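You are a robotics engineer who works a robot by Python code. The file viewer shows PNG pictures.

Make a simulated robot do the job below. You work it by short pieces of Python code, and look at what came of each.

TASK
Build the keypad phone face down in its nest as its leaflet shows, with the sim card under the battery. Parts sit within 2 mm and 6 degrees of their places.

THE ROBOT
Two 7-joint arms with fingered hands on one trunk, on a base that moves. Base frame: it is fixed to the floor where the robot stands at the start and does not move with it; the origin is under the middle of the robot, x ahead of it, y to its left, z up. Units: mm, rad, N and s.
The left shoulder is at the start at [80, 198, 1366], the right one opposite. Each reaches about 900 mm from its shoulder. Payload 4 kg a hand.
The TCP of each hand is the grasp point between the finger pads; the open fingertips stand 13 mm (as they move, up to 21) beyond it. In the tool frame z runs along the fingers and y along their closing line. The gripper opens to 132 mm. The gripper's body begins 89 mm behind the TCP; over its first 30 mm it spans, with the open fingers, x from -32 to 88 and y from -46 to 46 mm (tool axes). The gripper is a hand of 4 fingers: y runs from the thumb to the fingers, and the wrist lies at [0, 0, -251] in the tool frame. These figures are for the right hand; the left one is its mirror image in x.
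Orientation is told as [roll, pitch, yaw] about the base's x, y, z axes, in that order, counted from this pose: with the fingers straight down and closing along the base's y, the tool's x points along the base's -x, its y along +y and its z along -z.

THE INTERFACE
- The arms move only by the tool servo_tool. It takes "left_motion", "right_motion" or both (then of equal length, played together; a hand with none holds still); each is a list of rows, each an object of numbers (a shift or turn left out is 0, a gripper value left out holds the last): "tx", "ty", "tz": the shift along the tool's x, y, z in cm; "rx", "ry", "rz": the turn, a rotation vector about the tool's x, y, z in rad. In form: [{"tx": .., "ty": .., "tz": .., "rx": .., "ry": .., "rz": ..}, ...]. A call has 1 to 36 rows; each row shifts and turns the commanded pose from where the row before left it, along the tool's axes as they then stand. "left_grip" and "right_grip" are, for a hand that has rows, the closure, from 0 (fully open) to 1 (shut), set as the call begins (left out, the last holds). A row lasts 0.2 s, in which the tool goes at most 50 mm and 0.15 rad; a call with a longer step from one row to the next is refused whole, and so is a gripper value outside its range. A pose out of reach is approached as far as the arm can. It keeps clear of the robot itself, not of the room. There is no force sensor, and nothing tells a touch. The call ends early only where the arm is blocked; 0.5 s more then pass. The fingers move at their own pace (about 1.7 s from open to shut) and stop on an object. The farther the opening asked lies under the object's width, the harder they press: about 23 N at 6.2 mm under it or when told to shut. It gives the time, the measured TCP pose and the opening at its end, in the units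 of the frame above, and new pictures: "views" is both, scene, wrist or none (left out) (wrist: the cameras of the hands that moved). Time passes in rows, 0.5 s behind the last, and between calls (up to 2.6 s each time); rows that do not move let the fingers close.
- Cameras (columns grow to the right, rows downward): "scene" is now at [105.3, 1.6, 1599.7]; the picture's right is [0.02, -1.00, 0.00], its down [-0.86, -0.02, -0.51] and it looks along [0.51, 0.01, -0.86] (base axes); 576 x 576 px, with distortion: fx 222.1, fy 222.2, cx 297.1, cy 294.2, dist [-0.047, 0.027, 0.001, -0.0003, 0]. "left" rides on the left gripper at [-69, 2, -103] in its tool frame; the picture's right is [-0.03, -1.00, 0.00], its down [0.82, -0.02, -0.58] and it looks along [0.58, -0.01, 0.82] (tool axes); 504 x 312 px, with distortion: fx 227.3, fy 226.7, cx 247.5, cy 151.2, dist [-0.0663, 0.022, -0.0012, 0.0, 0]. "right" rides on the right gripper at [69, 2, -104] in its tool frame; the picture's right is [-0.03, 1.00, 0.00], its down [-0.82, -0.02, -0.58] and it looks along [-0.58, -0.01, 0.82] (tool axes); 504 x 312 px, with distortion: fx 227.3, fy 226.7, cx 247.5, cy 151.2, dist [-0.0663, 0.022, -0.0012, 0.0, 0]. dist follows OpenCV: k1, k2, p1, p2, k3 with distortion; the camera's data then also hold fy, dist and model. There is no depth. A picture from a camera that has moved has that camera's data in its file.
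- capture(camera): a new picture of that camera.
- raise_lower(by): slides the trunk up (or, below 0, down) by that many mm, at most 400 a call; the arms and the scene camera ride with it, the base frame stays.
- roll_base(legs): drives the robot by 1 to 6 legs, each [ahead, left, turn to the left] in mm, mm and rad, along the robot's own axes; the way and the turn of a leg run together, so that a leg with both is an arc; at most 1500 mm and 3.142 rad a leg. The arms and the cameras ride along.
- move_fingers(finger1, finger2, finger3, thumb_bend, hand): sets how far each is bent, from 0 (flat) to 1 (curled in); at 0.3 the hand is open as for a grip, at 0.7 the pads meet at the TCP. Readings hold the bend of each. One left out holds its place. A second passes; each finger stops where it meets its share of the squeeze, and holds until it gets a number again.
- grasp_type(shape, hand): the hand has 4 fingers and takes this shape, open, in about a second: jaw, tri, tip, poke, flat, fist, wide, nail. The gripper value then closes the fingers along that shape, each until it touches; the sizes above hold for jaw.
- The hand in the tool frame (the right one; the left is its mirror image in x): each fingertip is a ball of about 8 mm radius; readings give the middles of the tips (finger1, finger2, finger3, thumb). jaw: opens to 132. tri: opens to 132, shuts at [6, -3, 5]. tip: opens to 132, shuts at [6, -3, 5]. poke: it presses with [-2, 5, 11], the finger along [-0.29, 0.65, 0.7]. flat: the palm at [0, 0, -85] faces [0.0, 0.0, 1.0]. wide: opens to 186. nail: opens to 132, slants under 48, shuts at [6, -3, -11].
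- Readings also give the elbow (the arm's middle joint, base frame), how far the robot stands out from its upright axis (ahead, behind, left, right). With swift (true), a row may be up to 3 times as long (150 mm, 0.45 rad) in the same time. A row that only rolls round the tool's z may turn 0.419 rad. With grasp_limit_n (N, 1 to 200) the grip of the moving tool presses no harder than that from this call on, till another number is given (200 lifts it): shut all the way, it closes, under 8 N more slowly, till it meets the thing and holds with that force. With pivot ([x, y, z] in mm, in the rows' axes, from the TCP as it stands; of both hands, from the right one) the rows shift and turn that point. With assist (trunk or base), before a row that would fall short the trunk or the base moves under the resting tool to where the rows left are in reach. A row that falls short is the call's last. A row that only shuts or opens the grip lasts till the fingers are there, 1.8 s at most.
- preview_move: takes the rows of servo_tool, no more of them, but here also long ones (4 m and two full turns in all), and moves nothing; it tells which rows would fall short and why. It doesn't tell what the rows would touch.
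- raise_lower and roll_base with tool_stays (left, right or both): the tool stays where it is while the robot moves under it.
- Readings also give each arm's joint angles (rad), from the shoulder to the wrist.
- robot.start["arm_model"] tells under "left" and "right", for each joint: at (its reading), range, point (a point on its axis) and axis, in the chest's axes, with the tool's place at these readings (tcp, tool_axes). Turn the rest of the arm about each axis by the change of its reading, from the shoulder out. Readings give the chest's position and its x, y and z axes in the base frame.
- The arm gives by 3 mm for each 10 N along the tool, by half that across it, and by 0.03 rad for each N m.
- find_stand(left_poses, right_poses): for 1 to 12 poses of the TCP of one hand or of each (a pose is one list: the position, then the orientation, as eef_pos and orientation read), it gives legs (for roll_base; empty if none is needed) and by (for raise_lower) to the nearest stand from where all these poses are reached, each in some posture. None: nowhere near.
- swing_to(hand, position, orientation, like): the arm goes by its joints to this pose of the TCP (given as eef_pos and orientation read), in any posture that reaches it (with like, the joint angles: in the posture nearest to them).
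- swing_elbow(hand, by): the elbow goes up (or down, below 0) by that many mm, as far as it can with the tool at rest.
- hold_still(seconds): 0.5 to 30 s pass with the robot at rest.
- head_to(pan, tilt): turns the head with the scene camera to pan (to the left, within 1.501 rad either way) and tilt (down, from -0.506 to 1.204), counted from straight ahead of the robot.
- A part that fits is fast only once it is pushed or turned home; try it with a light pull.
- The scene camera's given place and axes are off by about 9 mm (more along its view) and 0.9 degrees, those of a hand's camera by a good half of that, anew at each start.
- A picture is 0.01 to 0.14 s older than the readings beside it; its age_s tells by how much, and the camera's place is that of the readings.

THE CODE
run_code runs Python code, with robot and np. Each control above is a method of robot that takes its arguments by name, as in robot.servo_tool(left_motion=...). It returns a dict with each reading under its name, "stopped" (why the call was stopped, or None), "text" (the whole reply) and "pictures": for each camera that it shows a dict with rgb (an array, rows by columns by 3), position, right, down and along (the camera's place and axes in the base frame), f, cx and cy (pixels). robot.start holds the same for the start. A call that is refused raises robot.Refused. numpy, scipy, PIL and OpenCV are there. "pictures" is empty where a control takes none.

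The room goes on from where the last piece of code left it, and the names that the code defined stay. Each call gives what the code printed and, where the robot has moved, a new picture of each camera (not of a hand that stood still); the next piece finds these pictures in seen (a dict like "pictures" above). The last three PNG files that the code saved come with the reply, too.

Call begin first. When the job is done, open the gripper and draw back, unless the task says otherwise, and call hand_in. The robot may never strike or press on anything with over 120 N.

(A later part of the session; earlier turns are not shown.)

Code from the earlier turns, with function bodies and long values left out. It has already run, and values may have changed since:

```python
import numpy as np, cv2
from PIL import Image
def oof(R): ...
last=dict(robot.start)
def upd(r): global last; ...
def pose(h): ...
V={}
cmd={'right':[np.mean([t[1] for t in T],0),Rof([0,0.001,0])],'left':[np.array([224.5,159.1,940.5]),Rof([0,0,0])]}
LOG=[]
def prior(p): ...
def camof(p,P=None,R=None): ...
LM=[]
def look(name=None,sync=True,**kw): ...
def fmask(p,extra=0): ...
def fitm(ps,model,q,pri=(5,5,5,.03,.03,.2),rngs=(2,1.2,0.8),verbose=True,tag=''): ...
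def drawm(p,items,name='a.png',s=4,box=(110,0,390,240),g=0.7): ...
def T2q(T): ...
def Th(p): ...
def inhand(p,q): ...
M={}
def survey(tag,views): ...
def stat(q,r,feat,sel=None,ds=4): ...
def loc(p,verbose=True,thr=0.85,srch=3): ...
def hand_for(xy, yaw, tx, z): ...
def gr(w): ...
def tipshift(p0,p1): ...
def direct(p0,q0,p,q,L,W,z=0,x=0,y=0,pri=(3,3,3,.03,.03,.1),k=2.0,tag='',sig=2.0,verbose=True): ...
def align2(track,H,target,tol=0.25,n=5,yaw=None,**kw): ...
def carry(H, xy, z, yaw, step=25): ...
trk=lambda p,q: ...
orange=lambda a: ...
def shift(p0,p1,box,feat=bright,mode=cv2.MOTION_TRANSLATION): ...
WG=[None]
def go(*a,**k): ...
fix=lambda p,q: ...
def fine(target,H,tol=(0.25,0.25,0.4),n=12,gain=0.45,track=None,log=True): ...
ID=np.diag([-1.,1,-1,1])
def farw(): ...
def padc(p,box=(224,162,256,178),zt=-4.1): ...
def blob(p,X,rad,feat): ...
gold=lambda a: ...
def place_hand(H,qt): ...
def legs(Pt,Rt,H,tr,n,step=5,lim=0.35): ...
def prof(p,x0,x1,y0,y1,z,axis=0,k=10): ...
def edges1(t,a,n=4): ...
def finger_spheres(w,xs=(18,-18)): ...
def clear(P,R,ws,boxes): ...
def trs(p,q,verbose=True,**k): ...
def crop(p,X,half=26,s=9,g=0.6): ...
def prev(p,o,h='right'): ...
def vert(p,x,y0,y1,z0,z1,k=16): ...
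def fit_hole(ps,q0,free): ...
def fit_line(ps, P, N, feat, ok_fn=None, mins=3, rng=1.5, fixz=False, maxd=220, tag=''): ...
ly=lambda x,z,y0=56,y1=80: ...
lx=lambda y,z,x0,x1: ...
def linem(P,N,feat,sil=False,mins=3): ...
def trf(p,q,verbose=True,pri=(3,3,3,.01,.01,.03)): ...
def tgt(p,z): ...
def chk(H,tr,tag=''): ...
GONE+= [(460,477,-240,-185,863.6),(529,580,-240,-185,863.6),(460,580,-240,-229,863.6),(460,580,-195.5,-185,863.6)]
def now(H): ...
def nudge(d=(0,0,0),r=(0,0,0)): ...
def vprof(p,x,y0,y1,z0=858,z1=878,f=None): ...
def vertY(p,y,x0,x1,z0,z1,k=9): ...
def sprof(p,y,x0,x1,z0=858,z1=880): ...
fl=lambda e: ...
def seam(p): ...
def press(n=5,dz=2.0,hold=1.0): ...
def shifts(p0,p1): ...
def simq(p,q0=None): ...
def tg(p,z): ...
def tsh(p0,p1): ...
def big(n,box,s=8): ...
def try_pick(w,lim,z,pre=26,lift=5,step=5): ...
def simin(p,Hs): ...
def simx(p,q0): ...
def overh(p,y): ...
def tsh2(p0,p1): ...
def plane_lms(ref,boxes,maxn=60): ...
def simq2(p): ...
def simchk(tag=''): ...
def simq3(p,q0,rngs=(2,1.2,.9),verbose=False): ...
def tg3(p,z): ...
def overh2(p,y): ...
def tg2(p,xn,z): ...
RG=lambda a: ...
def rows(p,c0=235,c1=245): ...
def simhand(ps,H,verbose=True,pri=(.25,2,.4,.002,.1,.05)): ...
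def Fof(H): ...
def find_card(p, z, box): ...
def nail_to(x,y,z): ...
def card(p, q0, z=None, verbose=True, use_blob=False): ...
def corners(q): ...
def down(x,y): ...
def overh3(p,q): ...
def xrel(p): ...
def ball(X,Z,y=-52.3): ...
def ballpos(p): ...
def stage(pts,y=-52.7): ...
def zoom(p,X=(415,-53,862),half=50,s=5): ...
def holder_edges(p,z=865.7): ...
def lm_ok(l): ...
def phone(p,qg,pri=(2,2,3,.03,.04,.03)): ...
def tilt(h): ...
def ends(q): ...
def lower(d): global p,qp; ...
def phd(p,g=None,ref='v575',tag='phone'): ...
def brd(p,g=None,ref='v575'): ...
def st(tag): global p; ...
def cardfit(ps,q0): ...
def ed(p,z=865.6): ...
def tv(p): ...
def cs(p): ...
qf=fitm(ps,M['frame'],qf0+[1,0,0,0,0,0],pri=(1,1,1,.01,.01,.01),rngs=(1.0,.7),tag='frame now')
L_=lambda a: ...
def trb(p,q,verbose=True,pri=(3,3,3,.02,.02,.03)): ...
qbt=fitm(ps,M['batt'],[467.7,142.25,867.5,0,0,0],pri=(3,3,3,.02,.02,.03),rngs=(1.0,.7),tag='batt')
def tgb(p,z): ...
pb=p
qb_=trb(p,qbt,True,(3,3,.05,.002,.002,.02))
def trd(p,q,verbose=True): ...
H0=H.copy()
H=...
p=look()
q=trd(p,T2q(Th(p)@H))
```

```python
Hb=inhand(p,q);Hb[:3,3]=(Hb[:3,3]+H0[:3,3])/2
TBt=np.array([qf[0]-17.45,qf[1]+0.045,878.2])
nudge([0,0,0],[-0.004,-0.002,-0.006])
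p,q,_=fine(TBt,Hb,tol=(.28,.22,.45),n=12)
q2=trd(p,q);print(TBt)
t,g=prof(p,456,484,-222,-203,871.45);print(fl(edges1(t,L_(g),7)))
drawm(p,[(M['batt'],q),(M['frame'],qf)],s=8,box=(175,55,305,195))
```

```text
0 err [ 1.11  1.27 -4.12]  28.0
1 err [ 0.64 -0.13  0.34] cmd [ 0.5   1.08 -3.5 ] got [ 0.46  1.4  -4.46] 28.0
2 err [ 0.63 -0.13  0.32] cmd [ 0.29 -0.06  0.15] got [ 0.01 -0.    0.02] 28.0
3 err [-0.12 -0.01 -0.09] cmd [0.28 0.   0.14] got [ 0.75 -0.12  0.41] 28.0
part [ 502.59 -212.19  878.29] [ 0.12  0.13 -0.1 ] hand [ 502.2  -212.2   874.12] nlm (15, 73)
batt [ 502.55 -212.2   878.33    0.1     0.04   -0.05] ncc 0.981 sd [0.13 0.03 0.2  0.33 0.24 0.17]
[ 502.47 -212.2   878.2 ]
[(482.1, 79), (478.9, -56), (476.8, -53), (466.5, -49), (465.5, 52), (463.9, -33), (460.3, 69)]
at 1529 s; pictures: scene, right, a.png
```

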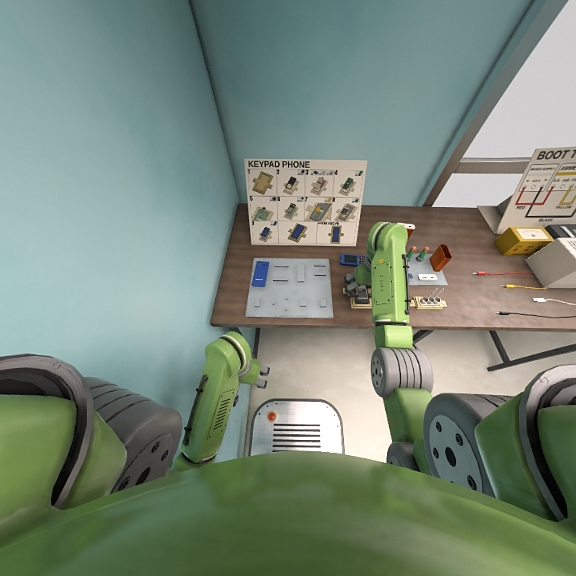

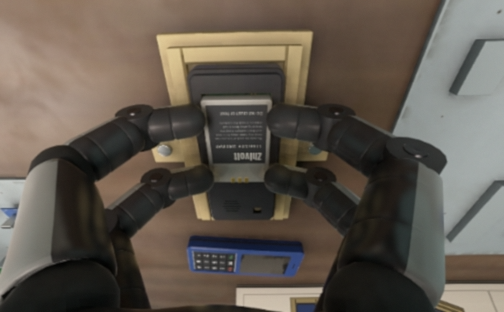

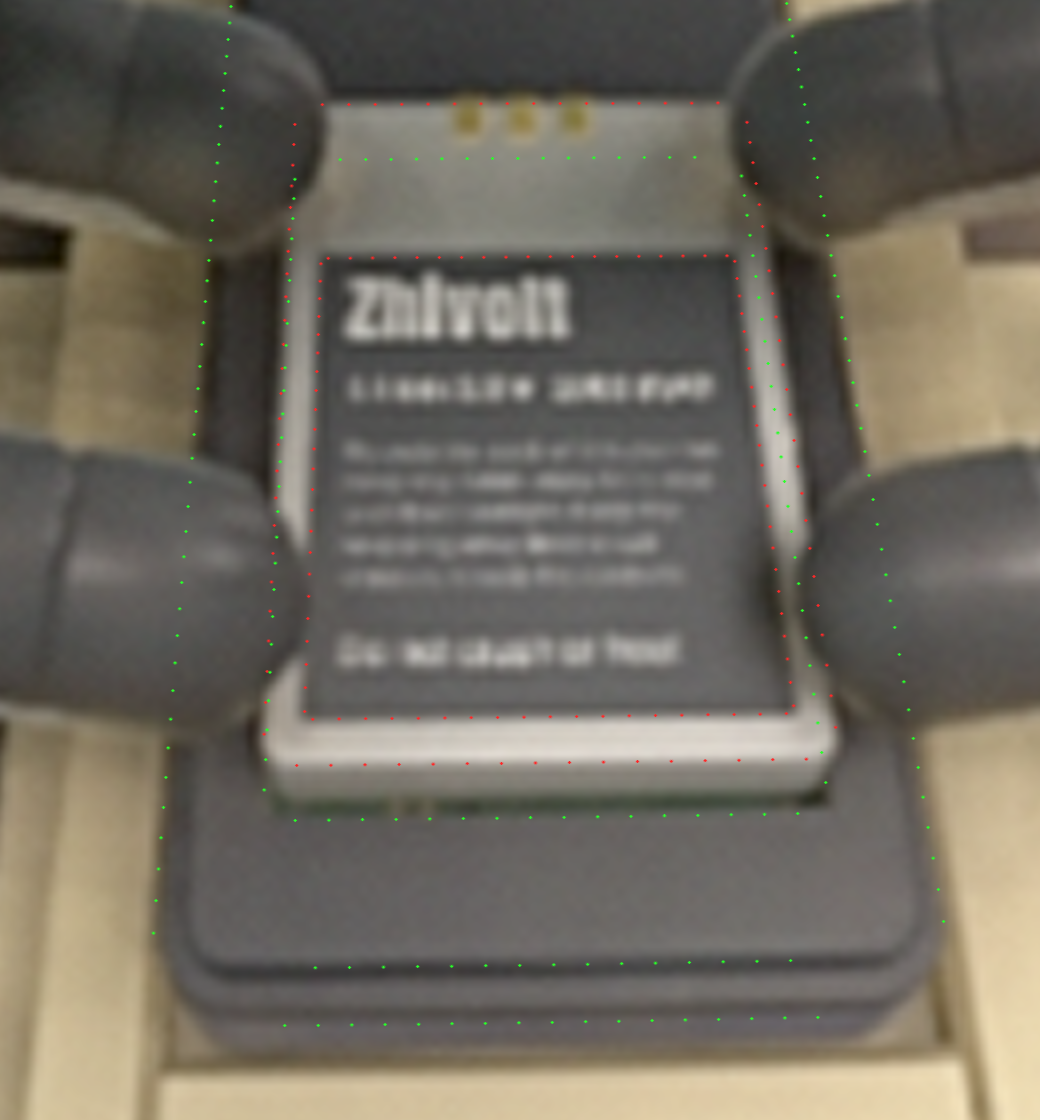

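```python
gm=lambda a:(a[...,1]-a[...,0])*3
for k in('sk0','sk1','sk2','sk3','sk4'):
    t,g=prof(V[k],470,480,-222,-203,871.45);t2,g2=prof(V[k],525,535,-228,-220,871.45);t3,g3=prof(V[k],512,524,-234,-190,871.45,axis=1)
    print(k,np.round(camof(V[k])['position']),'near',fl(edges1(t,L_(g),2)),fl(edges1(t,gm(g),1)),'far',fl(edges1(t2,L_(g2),2)),'sides',[e for e in fl(edges1(t3,L_(g3),9)) if abs(abs(e[0]+212.2)-17.5)<2])
t,g=prof(p,472,478.3,-224,-210,871.45);print(np.c_[t,g][::3].round(1))
```

```text
sk0 [ 423. -208. 1004.] near [(479.2, -38), (477.9, 4)] [(475.7, -54)] far [(529.4, -42), (527.7, 18)] sides [(-195.3, -18), (-227.9, -10), (-229.4, 46)]
sk1 [ 464. -207.  997.] near [(477.1, -21), (475.5, 49)] [(475.5, -58)] far [(529.6, -41), (528.4, 35)] sides [(-228.4, -30), (-229.7, 71)]
sk2 [ 478. -170. 1004.] near [(476.1, -30), (475.1, 90)] [(475.3, -60)] far [(529.4, -39), (528.1, 18)] sides [(-195.5, -4), (-228.4, -19), (-229.8, 88)]
sk3 [ 478. -239. 1005.] near [(477.5, -27), (475.1, 71)] [(475.1, -58)] far [(529.4, -30), (528.2, 17)] sides [(-194.5, -27), (-195.6, 13), (-228.4, -6), (-229.6, 34)]
sk4 [ 470. -208. 1008.] near [(477.3, -17), (475.1, 44)] [(475.1, -41)] far [(529.4, -28), (528.3, 20)] sides [(-195.0, -5), (-196.6, 6), (-228.3, -24), (-229.8, 52)]
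[[478.3 110.7 105.1  96.1]
 [478.  103.2  98.5  89.5]
 [477.7  97.8  94.4  85. ]
 [477.4  90.9  89.   79.1]
 [477.1  78.2  78.6  68. ]
 [476.8  64.7  67.2  56. ]
 [476.5  51.3  55.6  44.4]
 [476.2  45.6  50.5  40.1]
 [475.9  48.3  52.5  43.5]
 [475.6  56.6  59.1  52. ]
 [475.3  63.6  64.1  58.6]
 [475.   68.   66.7  62.8]
 [474.7  69.   66.2  63.5]
 [474.4  69.6  66.3  64. ]
 [474.1  70.   66.7  64.5]
 [473.8  70.8  67.4  65.1]
 [473.5  71.6  68.2  65.7]
 [473.2  72.1  68.8  66.3]
 [472.9  72.3  69.1  66.7]
 [472.6  72.6  69.3  66.9]
 [472.3  73.1  69.9  67.5]
 [472.   73.5  70.3  67.9]]
at 1529 s; pictures: none, as the robot has not moved
```

```python
T=np.array([502.47,-212.2,873.2]);e=T-q[:3]
for i in range(9):
    dz=-min(1.0,max(q[2]-873.2,0.3))
    nudge([e[0]*0.4,e[1]*0.4,dz])
    p,q=now(Hb);q2=trd(p,q,False);e=T-q[:3];print(i,'by hand',q[:3],np.degrees(q[3:]),'seen',q2[:3],np.degrees(q2[3:]),last['right_width'],p['nlm'])
    if q2[2]-q[2]>0.45 or abs(q2[3:5]-q[3:5]).max()>0.02: print('pushed up');break
    if q[2]<873.6: break
drawm(p,[(M['batt'],q2),(M['frame'],qf)],s=8,box=(175,55,305,195))
```

```text
0 by hand [ 502.53 -212.25  877.65] [ 0.08  0.13 -0.11] seen [ 502.41 -212.    877.87] [-0.47  0.   -0.15] 27.6 (16, 71)
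1 by hand [ 502.52 -212.39  876.53] [ 0.13  0.14 -0.11] seen [ 502.38 -212.13  876.77] [-0.49  0.02 -0.18] 27.6 (15, 70)
2 by hand [ 502.53 -212.46  875.8 ] [ 0.1   0.12 -0.12] seen [ 502.41 -212.19  876.03] [-0.47  0.   -0.16] 27.6 (16, 70)
3 by hand [ 502.47 -212.58  874.56] [ 0.15  0.12 -0.12] seen [ 502.33 -212.31  874.8 ] [-0.38  0.02 -0.15] 27.6 (13, 66)
4 by hand [ 502.46 -212.62  873.8 ] [ 0.1   0.13 -0.13] seen [ 502.42 -212.67  873.79] [ 0.4  -0.15 -0.25] 27.5 (11, 63)
5 by hand [ 502.38 -211.83  873.44] [ 0.12  0.13 -0.11] seen [ 502.32 -211.91  873.5 ] [ 0.46 -0.03 -0.24] 27.5 (12, 62)
at 1535 s; pictures: scene, right, a.png
```

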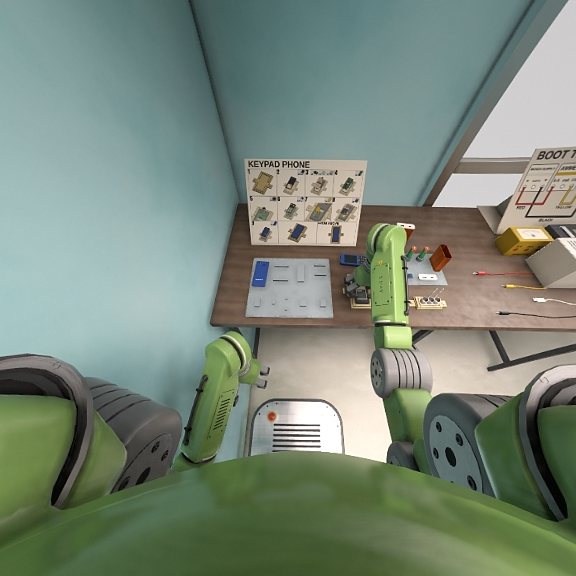

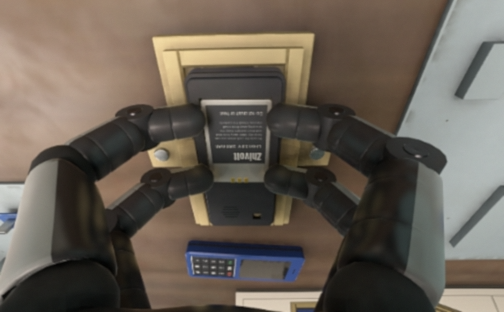

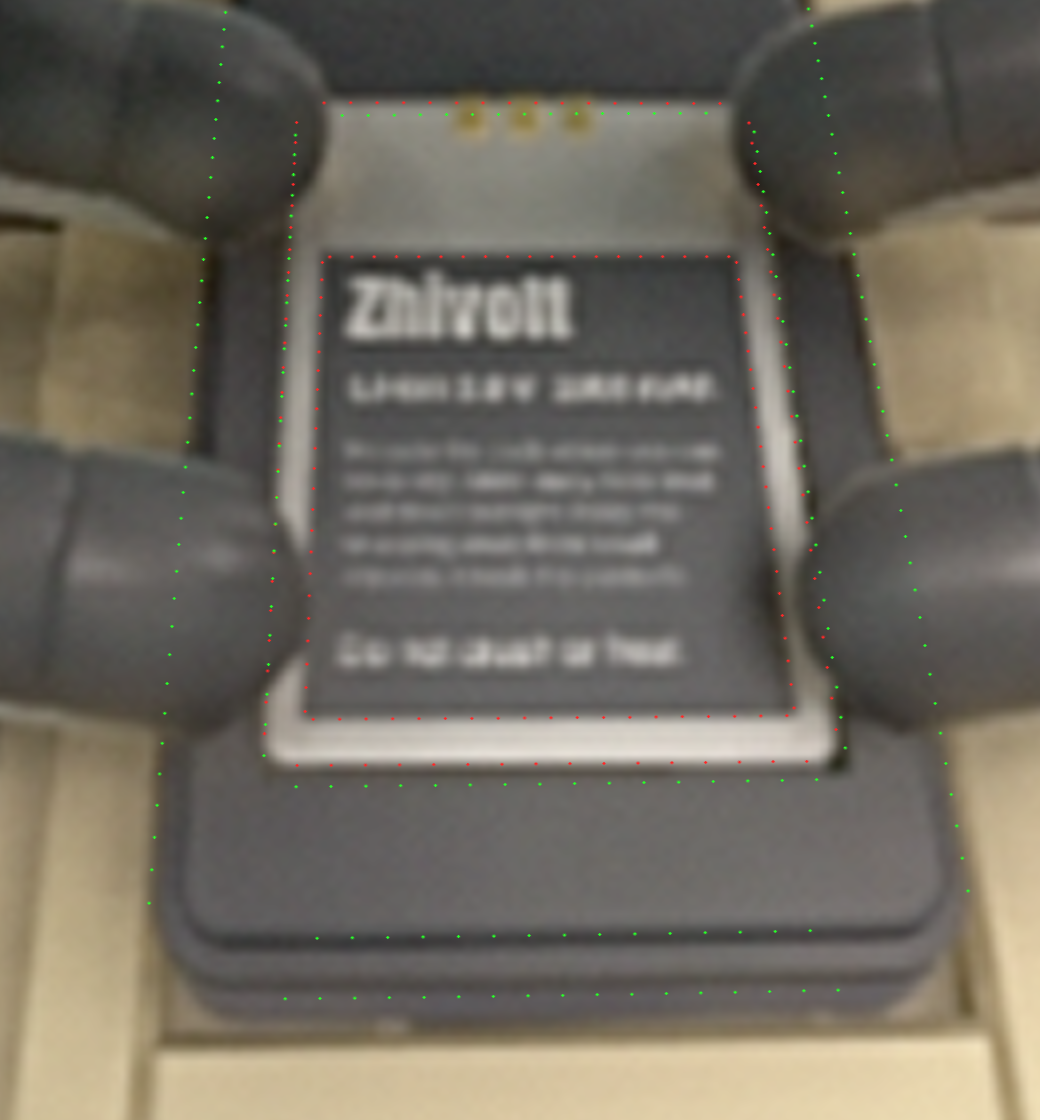

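```python
WG[0]=None
go(d=[0,0,0],grip=gr(32),pad=6,quiet=True);print(last['right_width'],last['right_fingertips'])
p=look();q=trd(p,q2-[0,0,1.8,0,0,0]);a=drawm(p,[],s=5,box=(175,55,305,195),name=None)
go(d=[0,0,4],step=1.5,quiet=True);p=look();q=trd(p,q);trf(p,qf)
if q[2]<873:
    go(d=[0,0,10],step=3,quiet=True);p=look();q=trd(p,q);trf(p,qf)
Image.fromarray(np.hstack([a,drawm(p,[],s=5,box=(175,55,305,195),name=None)])).save('a.png')
```

```text
33.4 [[17.9, 25.2, -11.4], [-17.8, 25.3, -11.3], [-18.5, -25.2, -11.5], [18.2, -25.2, -10.5]]
loc v642 (11, 64) med 0.61 0.07 P [ 501.93 -211.64  869.27] o [-0.0045, -0.0021, -0.0071] dr [ 0.32 -0.04  0.48] sd [0.04 0.04 0.09]
batt [ 502.35 -211.94  871.67    0.18   -0.03    0.02] ncc 0.978 sd [0.12 0.03 0.18 0.3  0.22 0.13]
loc v643 (15, 74) med 0.64 0.09 P [ 502.59 -211.78  872.37] o [-0.0046, -0.0019, -0.0068] dr [ 0.19 -0.26 -0.01] sd [0.05 0.04 0.08]
batt [ 502.31 -211.96  871.64    0.31    0.08    0.01] ncc 0.981 sd [0.12 0.03 0.18 0.32 0.22 0.14]
frame [ 519.53 -212.38  871.71   -0.16    0.67   -0.17] sd [0.05 0.03 0.08 0.14 0.06 0.04] n 123 med 0.09
loc v644 (27, 70) med 0.38 0.12 P [ 502.44 -211.95  882.29] o [-0.0044, -0.0022, -0.0073] dr [0.38 0.33 0.46] sd [0.05 0.04 0.09]
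batt [ 502.6  -211.97  871.08    0.09   -0.59   -0.08] ncc 0.977 sd [0.12 0.03 0.21 0.37 0.26 0.14]
frame [ 519.24 -212.42  872.07    0.14    1.43   -0.14] sd [0.05 0.03 0.08 0.14 0.06 0.04] n 119 med 0.05
at 1540 s; pictures: scene, right, a.png
```

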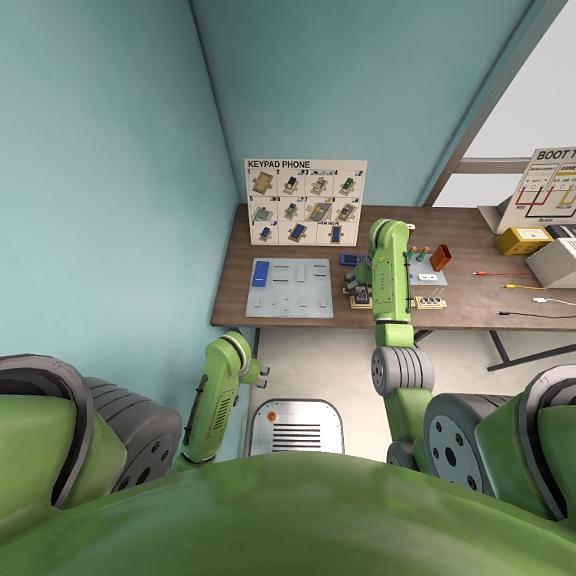

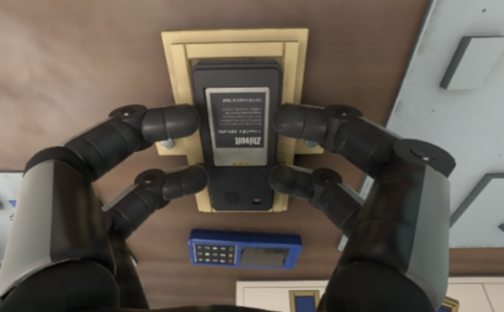

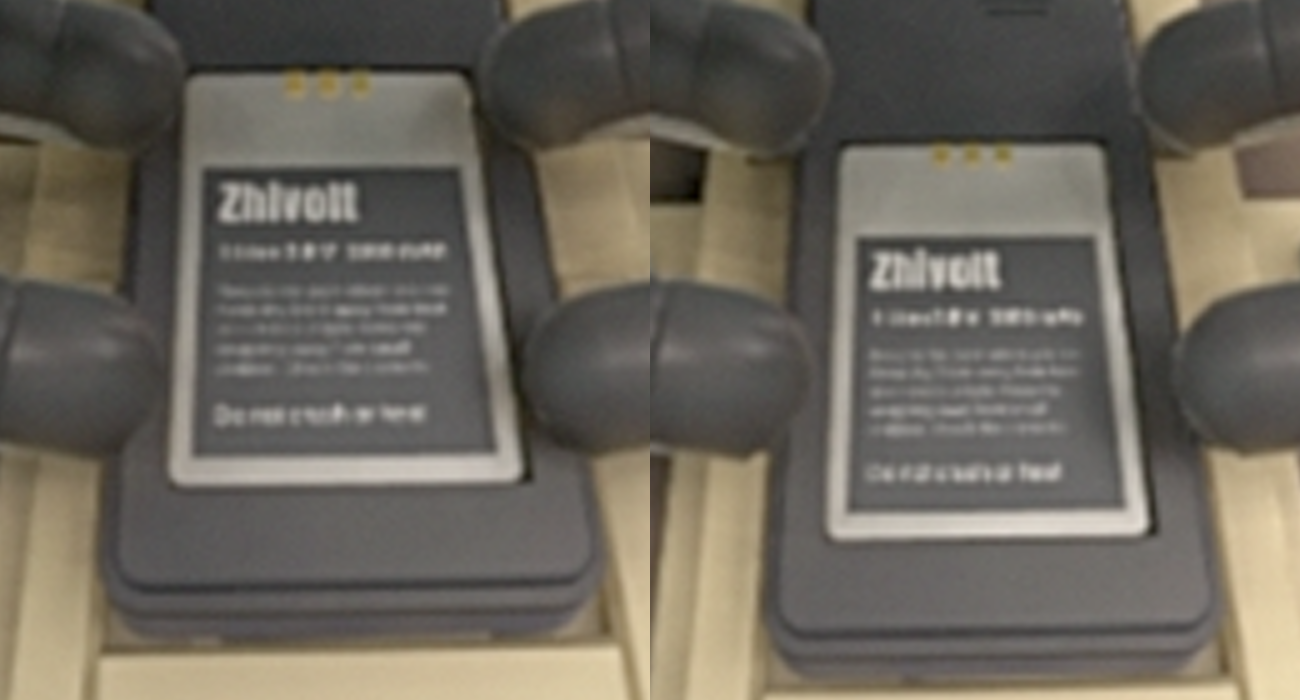

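```python
go(d=[0,0,22],quiet=True,step=8,grasp_limit_n=200)
upd(robot.grasp_type(shape='wide',hand='right'))
ps=survey('bb',[([480,-213,892],[0,0.1,0]),([520,-213,888],[0,0.1,0]),([535,-175,892],[0,0.1,0]),([535,-245,894],[0,0.1,0]),([560,-213,892],[0,0.1,0])])
qbi=fitm(ps,M['batt'],[502.4,-212,871.4,0,0,0],pri=(3,3,3,.02,.02,.03),rngs=(1.0,.7),tag='batt')
M['frameO']=M['frame'][:3]
qf2=fitm(ps,M['frameO'],qf,pri=(1,1,1,.01,.01,.01),rngs=(1.0,.7),tag='frame')
fitm([V['sk%d'%i] for i in range(5)],M['frameO'],qf,pri=(1,1,1,.01,.01,.01),rngs=(1.0,.7),tag='frame before')
go([520,-200,925],[0,0,0],quiet=True);go([520,-200,925],[0,0,-1.57],quiet=True)
go([520,-205,920],[0,-0.7,-1.57],quiet=True);go([520,-205,899],quiet=True);p=look('bbs0',sync=False)
seam(V['fbs0']);seam(p)
Image.fromarray(np.vstack([vertY(V[n],-188.3,452,588,854,900) for n in('fbs0','bbs0')])).save('a.png')
```

```text
loc bb0 (32, 118) med 0.42 0.06 P [ 479.92 -212.43  892.08] o [0.0012, 0.098, 0.0009] dr [-0.08  0.17  0.37] sd [0.05 0.05 0.09]
loc bb1 (42, 124) med 0.38 0.14 P [ 519.55 -213.49  887.97] o [0.0008, 0.0973, 0.0008] dr [ 1.15 -0.68 -0.38] sd [0.05 0.04 0.07]
loc bb2 (52, 72) med 0.30 0.07 P [ 534.68 -174.08  892.7 ] o [0.0007, 0.0962, 0.0012] dr [ 0.73 -0.61  0.2 ] sd [0.06 0.05 0.09]
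loc bb3 (44, 94) med 0.27 0.07 P [ 534.27 -244.84  894.57] o [0.0013, 0.0959, 0.0013] dr [ 0.41 -0.24 -0.33] sd [0.06 0.05 0.09]
loc bb4 (51, 82) med 0.31 0.05 P [ 559.47 -212.36  892.94] o [0.001, 0.0958, 0.001] dr [-0.14 -0.65  1.19] sd [0.05 0.04 0.07]
batt [ 502.16 -211.96  871.72   -0.02    0.05   -0.24] sd [0.01 0.01 0.03 0.13 0.07 0.03] n 759 med 0.14
frame [ 520.19 -212.27  869.64   -0.25    0.16   -0.17] sd [0.02 0.02 0.03 0.1  0.03 0.02] n 470 med 0.08
frame before [ 520.04 -212.22  869.8    -0.19    0.29   -0.21] sd [0.02 0.02 0.03 0.1  0.04 0.02] n 504 med 0.10
loc bbs0 (14, 47) med 0.27 0.07 P [ 519.11 -204.59  899.53] o [0.0072, -0.7007, -1.5761] dr [-0.51 -0.35  0.78] sd [0.05 0.1  0.04]
478 [(858.3, 67), (864.0, -190), (865.0, 48), (869.5, 54), (871.1, -81), (872.4, 105)] blue [(858.3, -19), (863.5, 35), (867.6, -9)]
500 [(858.3, 52), (863.9, -126), (865.0, 30), (869.5, 58), (871.2, -94), (872.4, 124)] blue [(858.3, -11), (863.4, 26), (863.9, 24)]
520 [(860.7, -102), (861.8, 27), (867.4, -28), (869.4, 44), (871.1, -85), (872.3, 101)] blue [(860.2, 22), (860.7, 22), (867.4, -11)]
540 [(858.3, 52), (864.0, -141), (865.2, 34), (869.5, 95), (871.3, -127), (872.4, 134)] blue [(863.0, 22), (863.5, 29), (864.0, 26)]
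562 [(858.3, 67), (864.1, -216), (864.7, 66), (869.5, 77), (871.3, -116), (872.6, 134)] blue [(858.5, -16), (863.6, 40), (864.1, 34)]
478 [(858.2, 62), (863.9, -188), (864.7, 49), (869.3, 50), (871.0, -78), (872.4, 91)] blue [(858.3, -18), (863.5, 36), (867.5, -8)]
500 [(863.9, -137), (869.5, 58), (871.1, -74), (872.4, 113), (875.5, 93), (876.9, -73)] blue [(858.5, -10), (863.5, 28), (867.3, -9)]
520 [(858.3, -33), (860.7, -80), (869.5, 70), (871.3, -104), (872.4, 120), (875.7, 86)] blue [(859.2, 13), (860.4, 21), (860.9, 19)]
540 [(858.3, 48), (863.9, -149), (864.8, 54), (869.3, 91), (871.3, -116), (872.6, 122)] blue [(863.2, 27), (863.8, 31), (864.3, 24)]
562 [(858.3, 72), (863.9, -180), (869.4, 95), (871.2, -144), (872.3, 137), (872.8, 128)] blue [(858.3, -18), (863.3, 37), (863.9, 36)]
at 1559 s; pictures: scene, right, a.png
```

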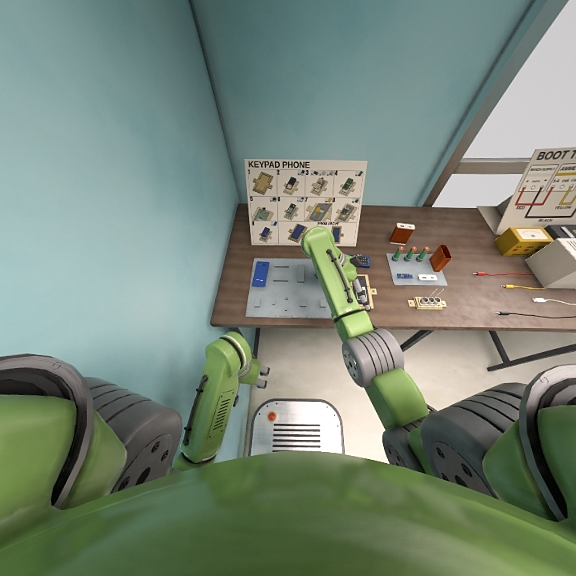

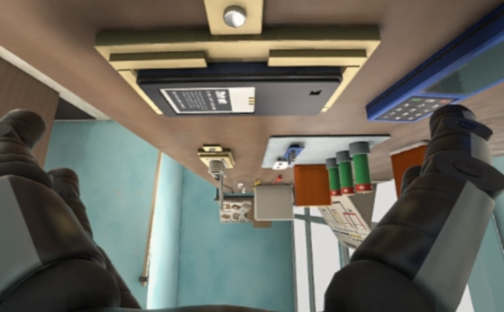

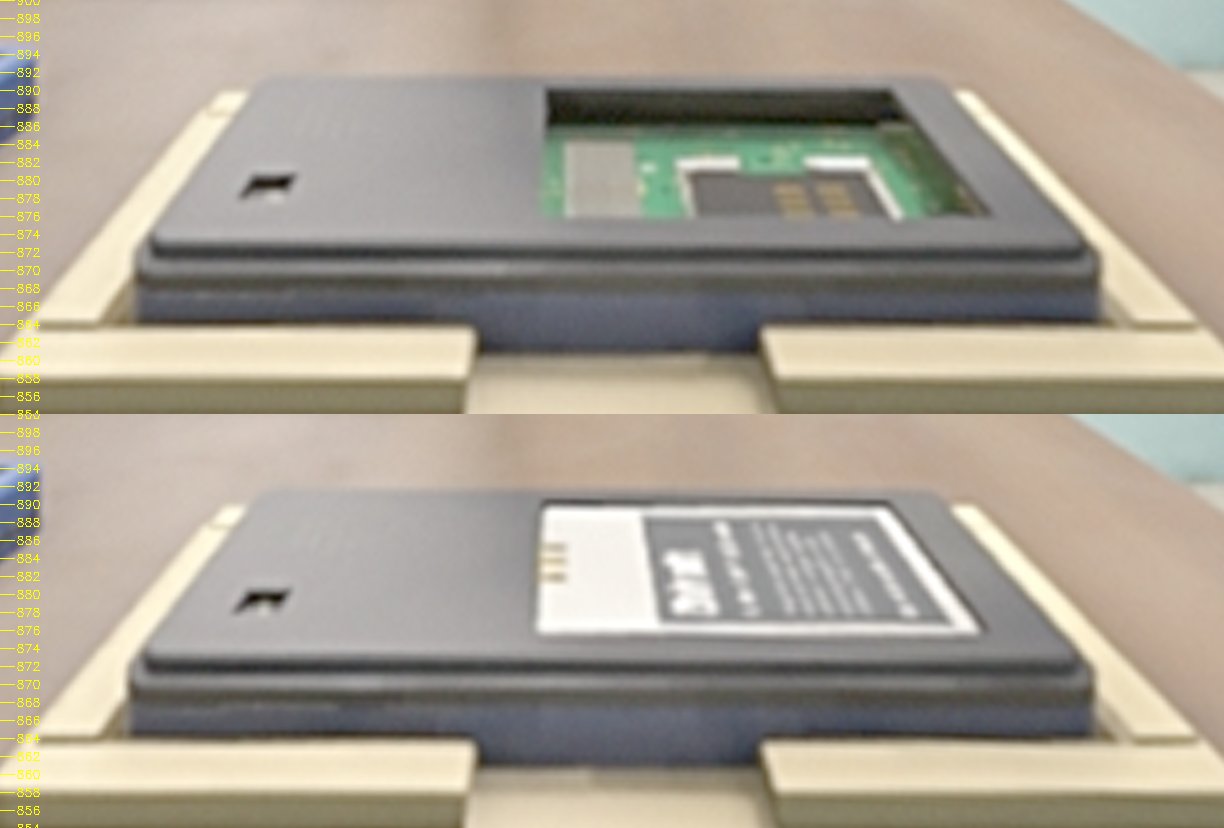

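```python
go([520,-205,925],quiet=True);go([520,-205,925],[0,0,-1.57],quiet=True);go([505,-212,925],[0,0,0],quiet=True)
upd(robot.grasp_type(shape='jaw',hand='right'))
go([502.2,-212.1,902],[0,0,0],grip=1.0,pad=10,grasp_limit_n=200)
print(last['right_fingertips'],last['right_bend'])
p,_,_=fine([502.2,-212.1,889],ID,tol=(.8,.7,.7),n=3)
p=press(n=4,dz=1.8)
drawm(p,[],s=5,box=(160,40,320,220))
```

```text
r cmd [ 502.2 -212.1  902. ] err [-1.3  1.   0.7] mrad [ 3. -4. -5.] w 47.8
[[18.5, 24.8, 5.7], [-17.9, 31.3, 5.4], [-18.1, -31.3, 4.8], [17.9, -33.9, 5.2]] [0.6, 0.56, 0.55, 0.54]
0 err [  0.26  -0.47 -13.26]  47.8
1 err [ 0.06 -0.01 -1.61] cmd [  0.    -0.21 -11.27] got [  0.2   -0.46 -11.66] 0.0
2 err [ 0.21  0.04 -0.79] cmd [ 0.    0.   -1.37] got [-0.15 -0.05 -0.82] 0.0
part [ 501.99 -212.14  889.79] [ 0.12 -0.11 -0.24] hand [ 501.99 -212.14  889.79] nlm (21, 43)
0 cmd -1.8 got -2.5 [ 500.8 -212.3  887. ] [0.003, -0.004, -0.005] tips z [4.9 5.7 5.1 4.2] y [ 4.2  4.  -4.4 -4.9]
1 cmd -3.6 got -4.4 [ 501.9 -212.2  885.1] [0.003, -0.004, -0.005] tips z [4.9 5.7 5.1 4.2] y [ 4.2  4.  -4.4 -4.9]
2 cmd -5.4 got -4.1 [ 501.5 -211.7  885.4] [0.003, -0.004, -0.005] tips z [4.9 5.7 5.1 4.1] y [ 4.2  4.  -4.4 -6.4]
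3 cmd -7.2 got -4.2 [ 501.5 -211.7  885.3] [0.003, -0.006, -0.005] tips z [4.9 5.7 5.1 4.1] y [ 4.2  4.  -4.4 -6.4]
loc v654 (16, 45) med 0.34 0.09 P [ 501.93 -212.61  885.15] o [0.0016, -0.0041, -0.0039] dr [ 0.64 -0.09 -0.02] sd [0.05 0.05 0.13]
back [ 501.7 -212.3  889.3]
at 1581 s; pictures: scene, right, a.png
```

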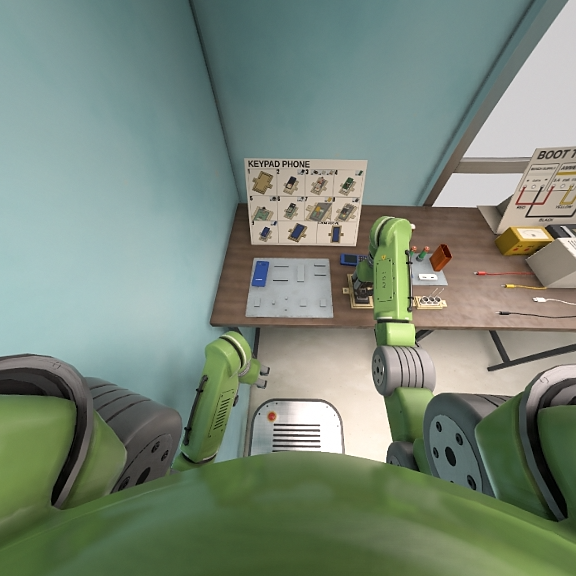

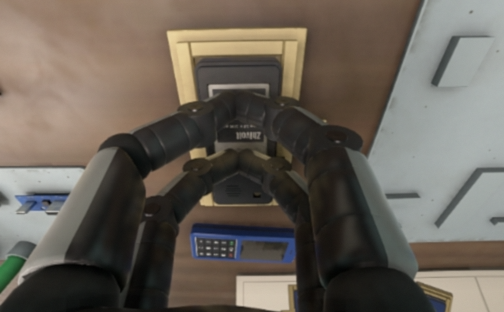

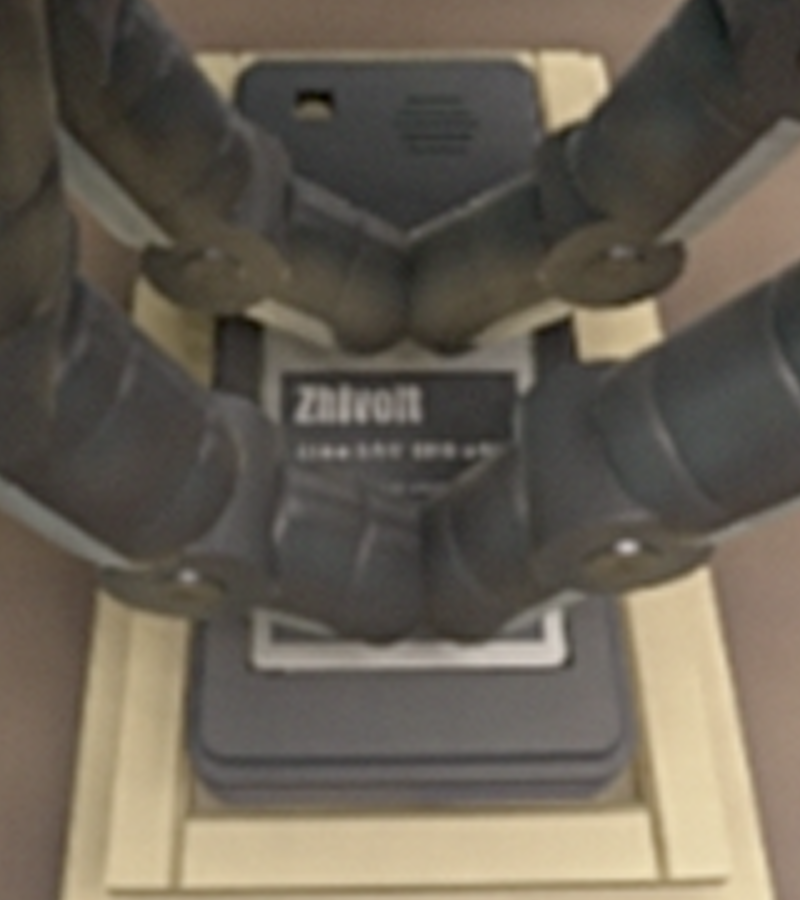

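```python
go(d=[0,0,25],quiet=True,step=8)
upd(robot.grasp_type(shape='wide',hand='right'))
ps=survey('bc',[([480,-213,892],[0,0.1,0]),([520,-213,888],[0,0.1,0]),([535,-175,892],[0,0.1,0]),([535,-245,894],[0,0.1,0]),([560,-213,892],[0,0.1,0])])
qbi=fitm(ps,M['batt'],[502.4,-212,871.4,0,0,0],pri=(3,3,3,.02,.02,.03),rngs=(1.0,.7),tag='batt')
qf2=fitm(ps,M['frameO'],qf,pri=(1,1,1,.01,.01,.01),rngs=(1.0,.7),tag='frame')
Image.fromarray(crop(ps[1],[512,-212.3,871],85,5,0.8)).save('b.png')
go([540,-100,905],[0,0.03,0],quiet=True)
print(prev([587,142,859],[0,0,-0.067])[:200])
pc=survey('co',[([545,141,888],[0,0.0,0]),([590,141,888],[0,0.03,0]),([625,141,890],[0,0.0,0]),([590,105,890],[0,0.03,0]),([590,160,890],[0,0.0,0])])
ims=[crop(k,[584.5,141.7,864],80,3,0.8) for k in (pc[0],pc[1],pc[2],pc[3])]
Image.fromarray(np.vstack([np.hstack(ims[:2]),np.hstack(ims[2:])])).save('a.png')
```

```text
loc bc0 (35, 114) med 0.44 0.06 P [ 479.93 -213.6   891.62] o [-0.0004, 0.0985, 0.0027] dr [ 0.52  0.11 -0.07] sd [0.05 0.05 0.09]
loc bc1 (43, 124) med 0.40 0.14 P [ 519.42 -213.66  887.49] o [0.0, 0.099, 0.002] dr [ 0.03  0.11 -0.05] sd [0.05 0.04 0.07]
loc bc2 (50, 72) med 0.28 0.06 P [ 534.29 -174.53  891.47] o [-0.0024, 0.1007, 0.0023] dr [-0.11 -0.48 -0.05] sd [0.06 0.05 0.09]
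loc bc3 (42, 94) med 0.28 0.05 P [ 534.09 -244.65  893.7 ] o [-0.0009, 0.1, 0.0026] dr [ 0.31 -0.86  0.26] sd [0.06 0.05 0.09]
loc bc4 (55, 82) med 0.35 0.04 P [ 559.67 -211.46  891.97] o [-0.0021, 0.1004, 0.0023] dr [-0.08 -0.62  0.85] sd [0.05 0.04 0.07]
batt [ 502.11 -212.32  872.05    0.08    0.42   -0.22] sd [0.02 0.01 0.03 0.14 0.08 0.04] n 759 med 0.16
frame [ 520.15 -212.21  869.64   -0.47    0.04   -0.07] sd [0.02 0.02 0.03 0.11 0.03 0.02] n 472 med 0.09
every row is in reach
right fingertips at the last pose, as now bent (base frame): [[574.0, 245.0, 870.0], [610.0, 243.0, 871.0], [597.0, 40.0, 871.0], [560.0, 43.0, 872.0]]
loc co0 (4, 23) med 2.27 0.07 P [542.98 141.81 884.77] o [-0.0048, 0.0041, 0.0002] dr [ 0.1  -0.81 -0.94] sd [0.41 0.1  0.31]
loc co1 (4, 25) med 3.02 0.08 P [587.61 142.32 884.35] o [-0.001, 0.0312, -0.0018] dr [-0.39  0.04 -1.44] sd [0.35 0.1  0.34]
loc co2 (0, 9) med 0.00 0.06 P [619.19 141.5  889.82] o [-0.0052, 0.0026, -0.0004] dr [0.   0.33 0.07] sd [0.55 0.14 0.54]
loc co3 (4, 12) med 0.13 0.02 P [583.51 105.56 889.11] o [0.0025, 0.0347, 0.0024] dr [ 0.41 -0.35 -0.  ] sd [0.15 0.16 0.38]
loc co4 (4, 11) med 0.16 0.07 P [583.6  160.8  888.54] o [-0.003, 0.0048, 0.002] dr [ 0.23 -0.58 -0.43] sd [0.14 0.07 0.37]
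at 1603 s; pictures: scene, right, b.png, a.png
```

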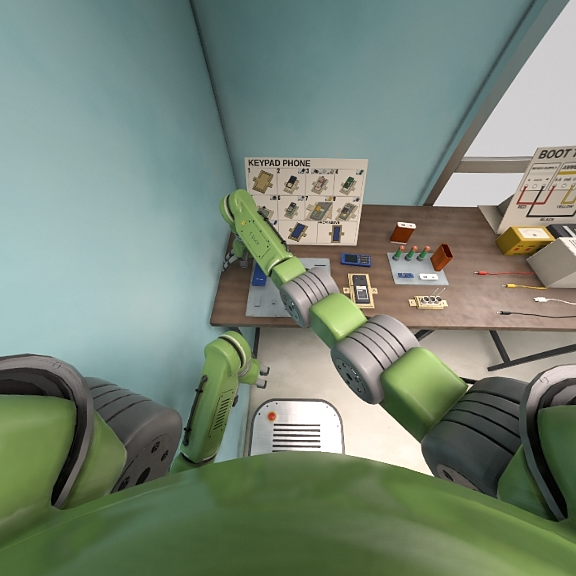

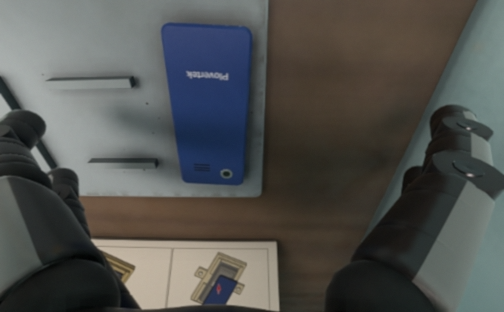

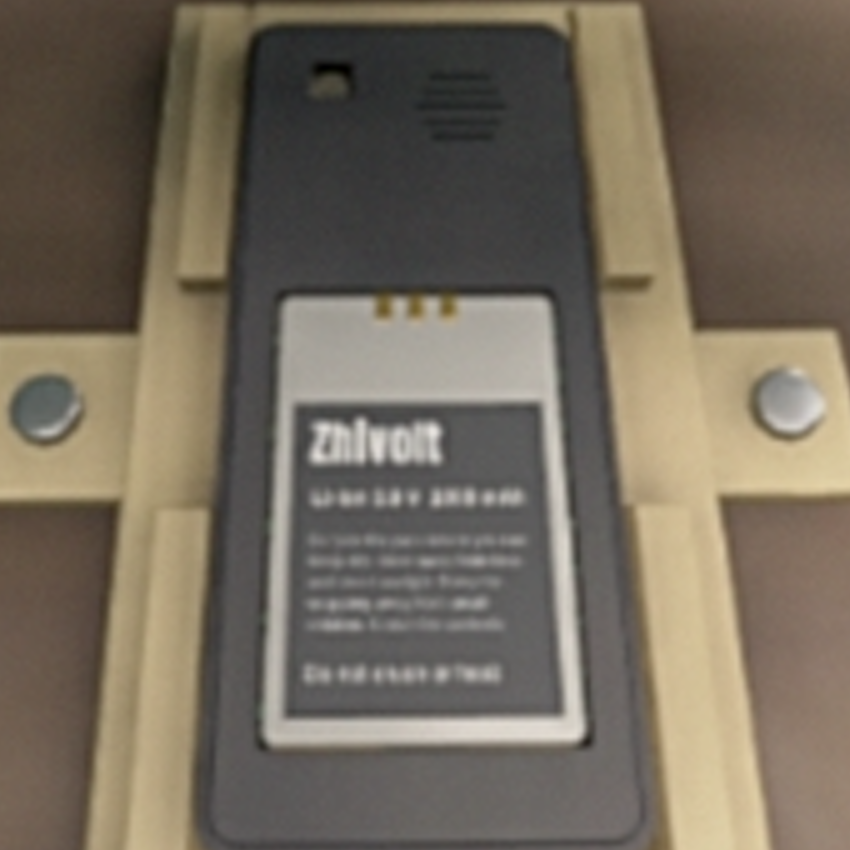

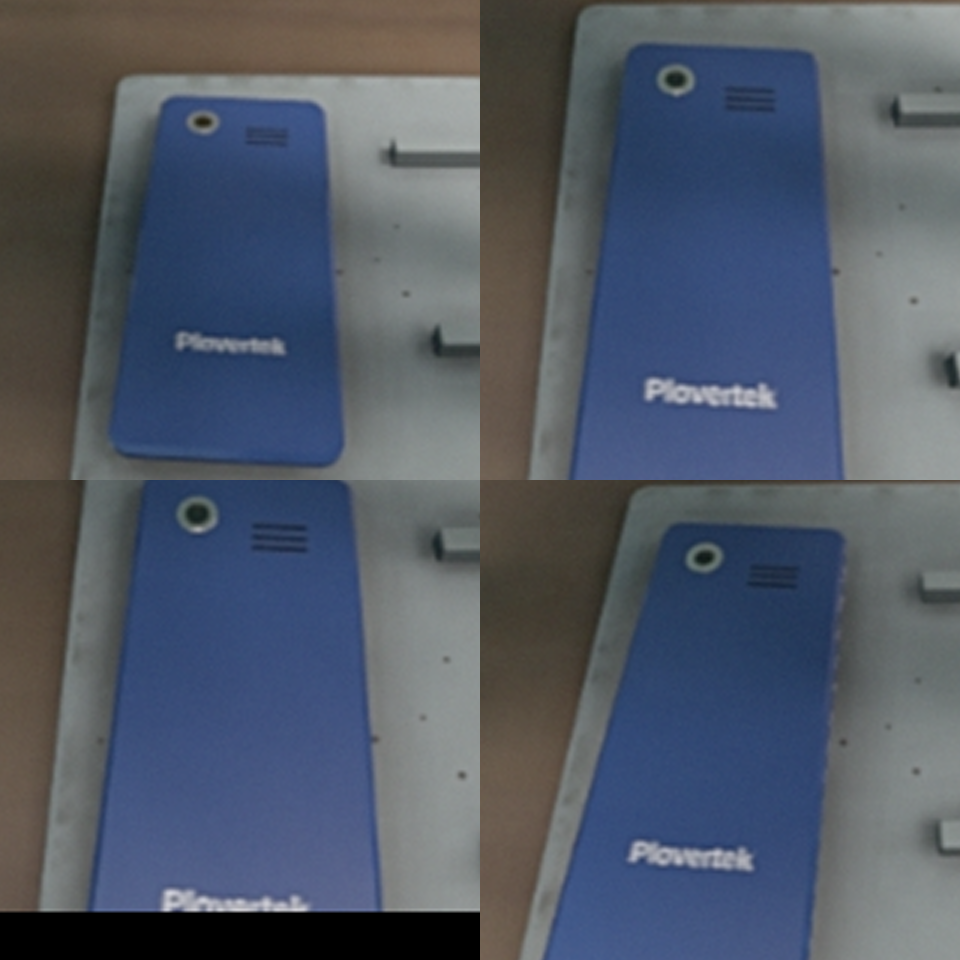

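```python
print(last['right_joint angles'],last['chest position'],last['trunk travel left (down, up)'],last['stands out'],last['right_elbow'])
for l in LOG[-7:]: print(l[1],l[3])
cmd['right']=list(pose('right'))
for P in([587,142,859],[587,142,875],[595,142,859],[580,142,880]): print(P,prev(P,[0,0,-0.067])[:330]);print()
print(robot.find_stand(right_poses=[[600,142,859,0,0,-0.067],[600,142,890,0,0,-0.067],[522,-212,880,0,0,0]]))
```

```text
[-0.62, 1.047, 0.023, 0.668, 2.384, 2.168, 1.431] [2.4, 1.5, 1259.6] [-670.0, 170.0] [635.0, 275.0, 300.0, 291.0] [332.7, -14.5, 1125.7]
[ 560. -213.  892.] [ 560.  -210.8  891. ]
[ 540. -100.  905.] [539.9 -98.6 904.8]
[545. 141. 888.] [543.1 142.9 885.5]
[590. 141. 888.] [588.2 142.4 885.5]
[625. 141. 890.] [619.  141.5 889.5]
[590. 105. 890.] [582.5 106.1 888.4]
[590. 160. 890.] [583.2 161.9 889.1]
[587, 142, 859] every row is in reach
right fingertips at the last pose, as now bent (base frame): [[576.0, 242.0, 871.0], [612.0, 241.0, 872.0], [598.0, 37.0, 871.0], [561.0, 41.0, 872.0]]

[587, 142, 875] every row is in reach
right fingertips at the last pose, as now bent (base frame): [[576.0, 242.0, 887.0], [612.0, 241.0, 888.0], [598.0, 37.0, 888.0], [561.0, 41.0, 888.0]]

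[595, 142, 859] every row is in reach
right fingertips at the last pose, as now bent (base frame): [[584.0, 243.0, 871.0], [620.0, 241.0, 872.0], [606.0, 38.0, 872.0], [569.0, 41.0, 872.0]]

[580, 142, 880] every row is in reach
right fingertips at the last pose, as now bent (base frame): [[569.0, 242.0, 892.0], [605.0, 241.0, 893.0], [591.0, 37.0, 892.0], [554.0, 41.0, 893.0]]

{'stopped': None, 'text': 'legs: [[150.0, 0.0, 0.0]]\nby: 0.0', 'legs': [[150.0, 0.0, 0.0]], 'by': 0.0, 'pictures': {}}
at 1603 s; pictures: scene
```

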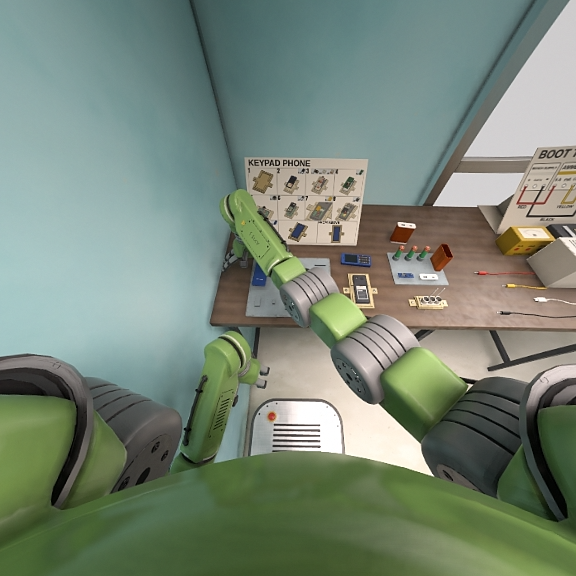

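```python
for k in pc: print(k['name'],np.round(k['lmX'],1).tolist(),np.round(k['lme'],2),np.round(camof(k)['position']))
print([ (i,np.round(l['X'],1).tolist(),l['ref']) for i,l in enumerate(LM) if lm_ok(l) and l['X'][1]>20 and l['X'][0]>480])
print(GONE)
```

```text
co0 [[553.7, 132.5, 865.1], [554.9, 154.9, 865.3], [553.8, 140.4, 865.1], [553.7, 146.8, 865.2]] [2.32 2.19 2.28 2.25] [475. 148. 990.]
co1 [[553.7, 132.5, 865.1], [554.9, 154.9, 865.3], [553.8, 140.4, 865.1], [553.7, 146.8, 865.2]] [3.15 2.78 3.13 2.9 ] [523. 149. 991.]
co2 [] [] [551. 148. 995.]
co3 [[553.7, 132.5, 865.1], [554.9, 154.9, 865.3], [553.8, 140.4, 865.1], [553.7, 146.8, 865.2]] [0.09 0.08 0.16 0.16] [519. 111. 996.]
co4 [[553.7, 132.5, 865.1], [554.9, 154.9, 865.3], [553.8, 140.4, 865.1], [553.7, 146.8, 865.2]] [0.18 0.15 0.05 0.22] [516. 167. 994.]
[(10, [481.3, 46.3, 859.7], 'c0'), (36, [486.4, 49.2, 859.8], 'c0'), (73, [553.7, 132.5, 865.1], 'c2'), (77, [554.9, 154.9, 865.3], 'c2'), (92, [553.8, 140.4, 865.1], 'c2'), (115, [489.6, 96.7, 854.8], 'c3'), (118, [522.6, 23.8, 854.4], 'c3'), (120, [493.2, 72.1, 854.5], 'c3'), (251, [620.7, 41.9, 855.8], 'c8'), (256, [582.6, 114.5, 854.6], 'c8'), (266, [553.7, 146.8, 865.2], 'c9'), (285, [489.2, 106.4, 855.1], 'c1'), (541, [482.2, 49.2, 860.7], 'v415'), (546, [481.2, 46.5, 860.7], 'v415')]
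[(500, 520, 49, 69, 855), (533, 650, 42, 95, 861), (436, 499, 120, 164, 856)]
at 1603 s; pictures: none, as the robot has not moved
```

```python
look()
pc2=[]
for i,(P,o) in enumerate([([590,141,888],[0,0.0,0]),([545,141,888],[0,0.0,0]),([505,141,886],[0,-0.15,0]),([570,105,888],[0,0.0,0]),([570,160,888],[0,0,0])]):
    go(P,o);c0=last['chest position'];upd(robot.hold_still(seconds=1.0));k=look('cp%d'%i);pc2.append(k);print('    chest',c0,last['chest position'],np.round(k['lme'],2),last['right_joint angles'])
```

```text
loc v665 (4, 11) med 0.15 0.07 P [583.59 160.81 888.56] o [-0.003, 0.0048, 0.002] dr [ 0.22 -0.57 -0.41] sd [0.14 0.07 0.37]
r cmd [590. 141. 888.] err [-0.6 -0.4 -0.9] mrad [ 5. -3.  3.] w 184.8
loc cp0 (4, 11) med 0.08 0.09 P [589.97 140.78 887.94] o [0.0043, -0.0023, 0.0028] dr [ 0.33 -0.46 -0.07] sd [0.13 0.08 0.37]
    chest [2.5, 1.1, 1259.6] [2.4, 1.3, 1259.6] [0.07 0.08 0.08 0.19] [-0.586, 0.974, 0.075, 0.737, 2.353, 2.224, 1.363]
r cmd [545. 141. 888.] err [-1.   0.1  1.9] mrad [-4. -3. -7.] w 184.8
loc cp1 (4, 15) med 0.10 0.08 P [544.06 140.6  888.61] o [-0.0044, -0.0021, -0.007] dr [ 0.14 -0.59 -0.35] sd [0.25 0.09 0.36]
    chest [1.6, 1.3, 1258.2] [3.1, 2.6, 1258.8] [0.07 0.07 0.13 0.2 ] [-0.632, 0.735, 0.253, 0.927, 2.176, 2.47, 1.248]
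r cmd [505. 141. 886.] err [0.8 0.  1.1] mrad [2. 4. 1.] w 184.8
loc cp2 (7, 14) med 0.28 0.08 P [506.06 140.57 886.44] o [0.0022, -0.1452, -0.0001] dr [ 0.32 -0.31 -0.25] sd [0.17 0.08 0.17]
    chest [1.1, 1.1, 1258.1] [1.3, 1.1, 1258.1] [0.28 0.92 1.53 0.21 0.11 0.12 1.33] [-0.716, 0.466, 0.398, 1.19, 2.042, 2.52, 1.246]
r cmd [570. 105. 888.] err [ 1.4 -0.1 -0.2] mrad [-3. -3. -0.] w 184.8
loc cp3 (6, 12) med 0.20 0.06 P [570.88 104.99 888.62] o [-0.002, -0.0046, -0.0] dr [0.17 0.07 0.22] sd [0.11 0.1  0.19]
    chest [1.6, 0.7, 1257.3] [1.4, 0.7, 1257.3] [0.15 0.13 0.13 1.76 0.25 0.24] [-0.555, 0.742, 0.253, 0.913, 2.192, 2.449, 1.178]
r cmd [570. 160. 888.] err [-0.8  0.2 -2.1] mrad [ 4. -1. -2.] w 184.8
loc cp4 (4, 13) med 0.12 0.04 P [569.77 159.72 886.67] o [0.0033, 0.0, -0.0012] dr [ 0.7  -0.6   0.09] sd [0.17 0.07 0.35]
    chest [1.4, 1.1, 1257.3] [1.4, 1.0, 1257.3] [0.09 0.12 0.12 0.14] [-0.63, 0.941, 0.093, 0.771, 2.328, 2.262, 1.386]
at 1615 s; pictures: scene, right
```

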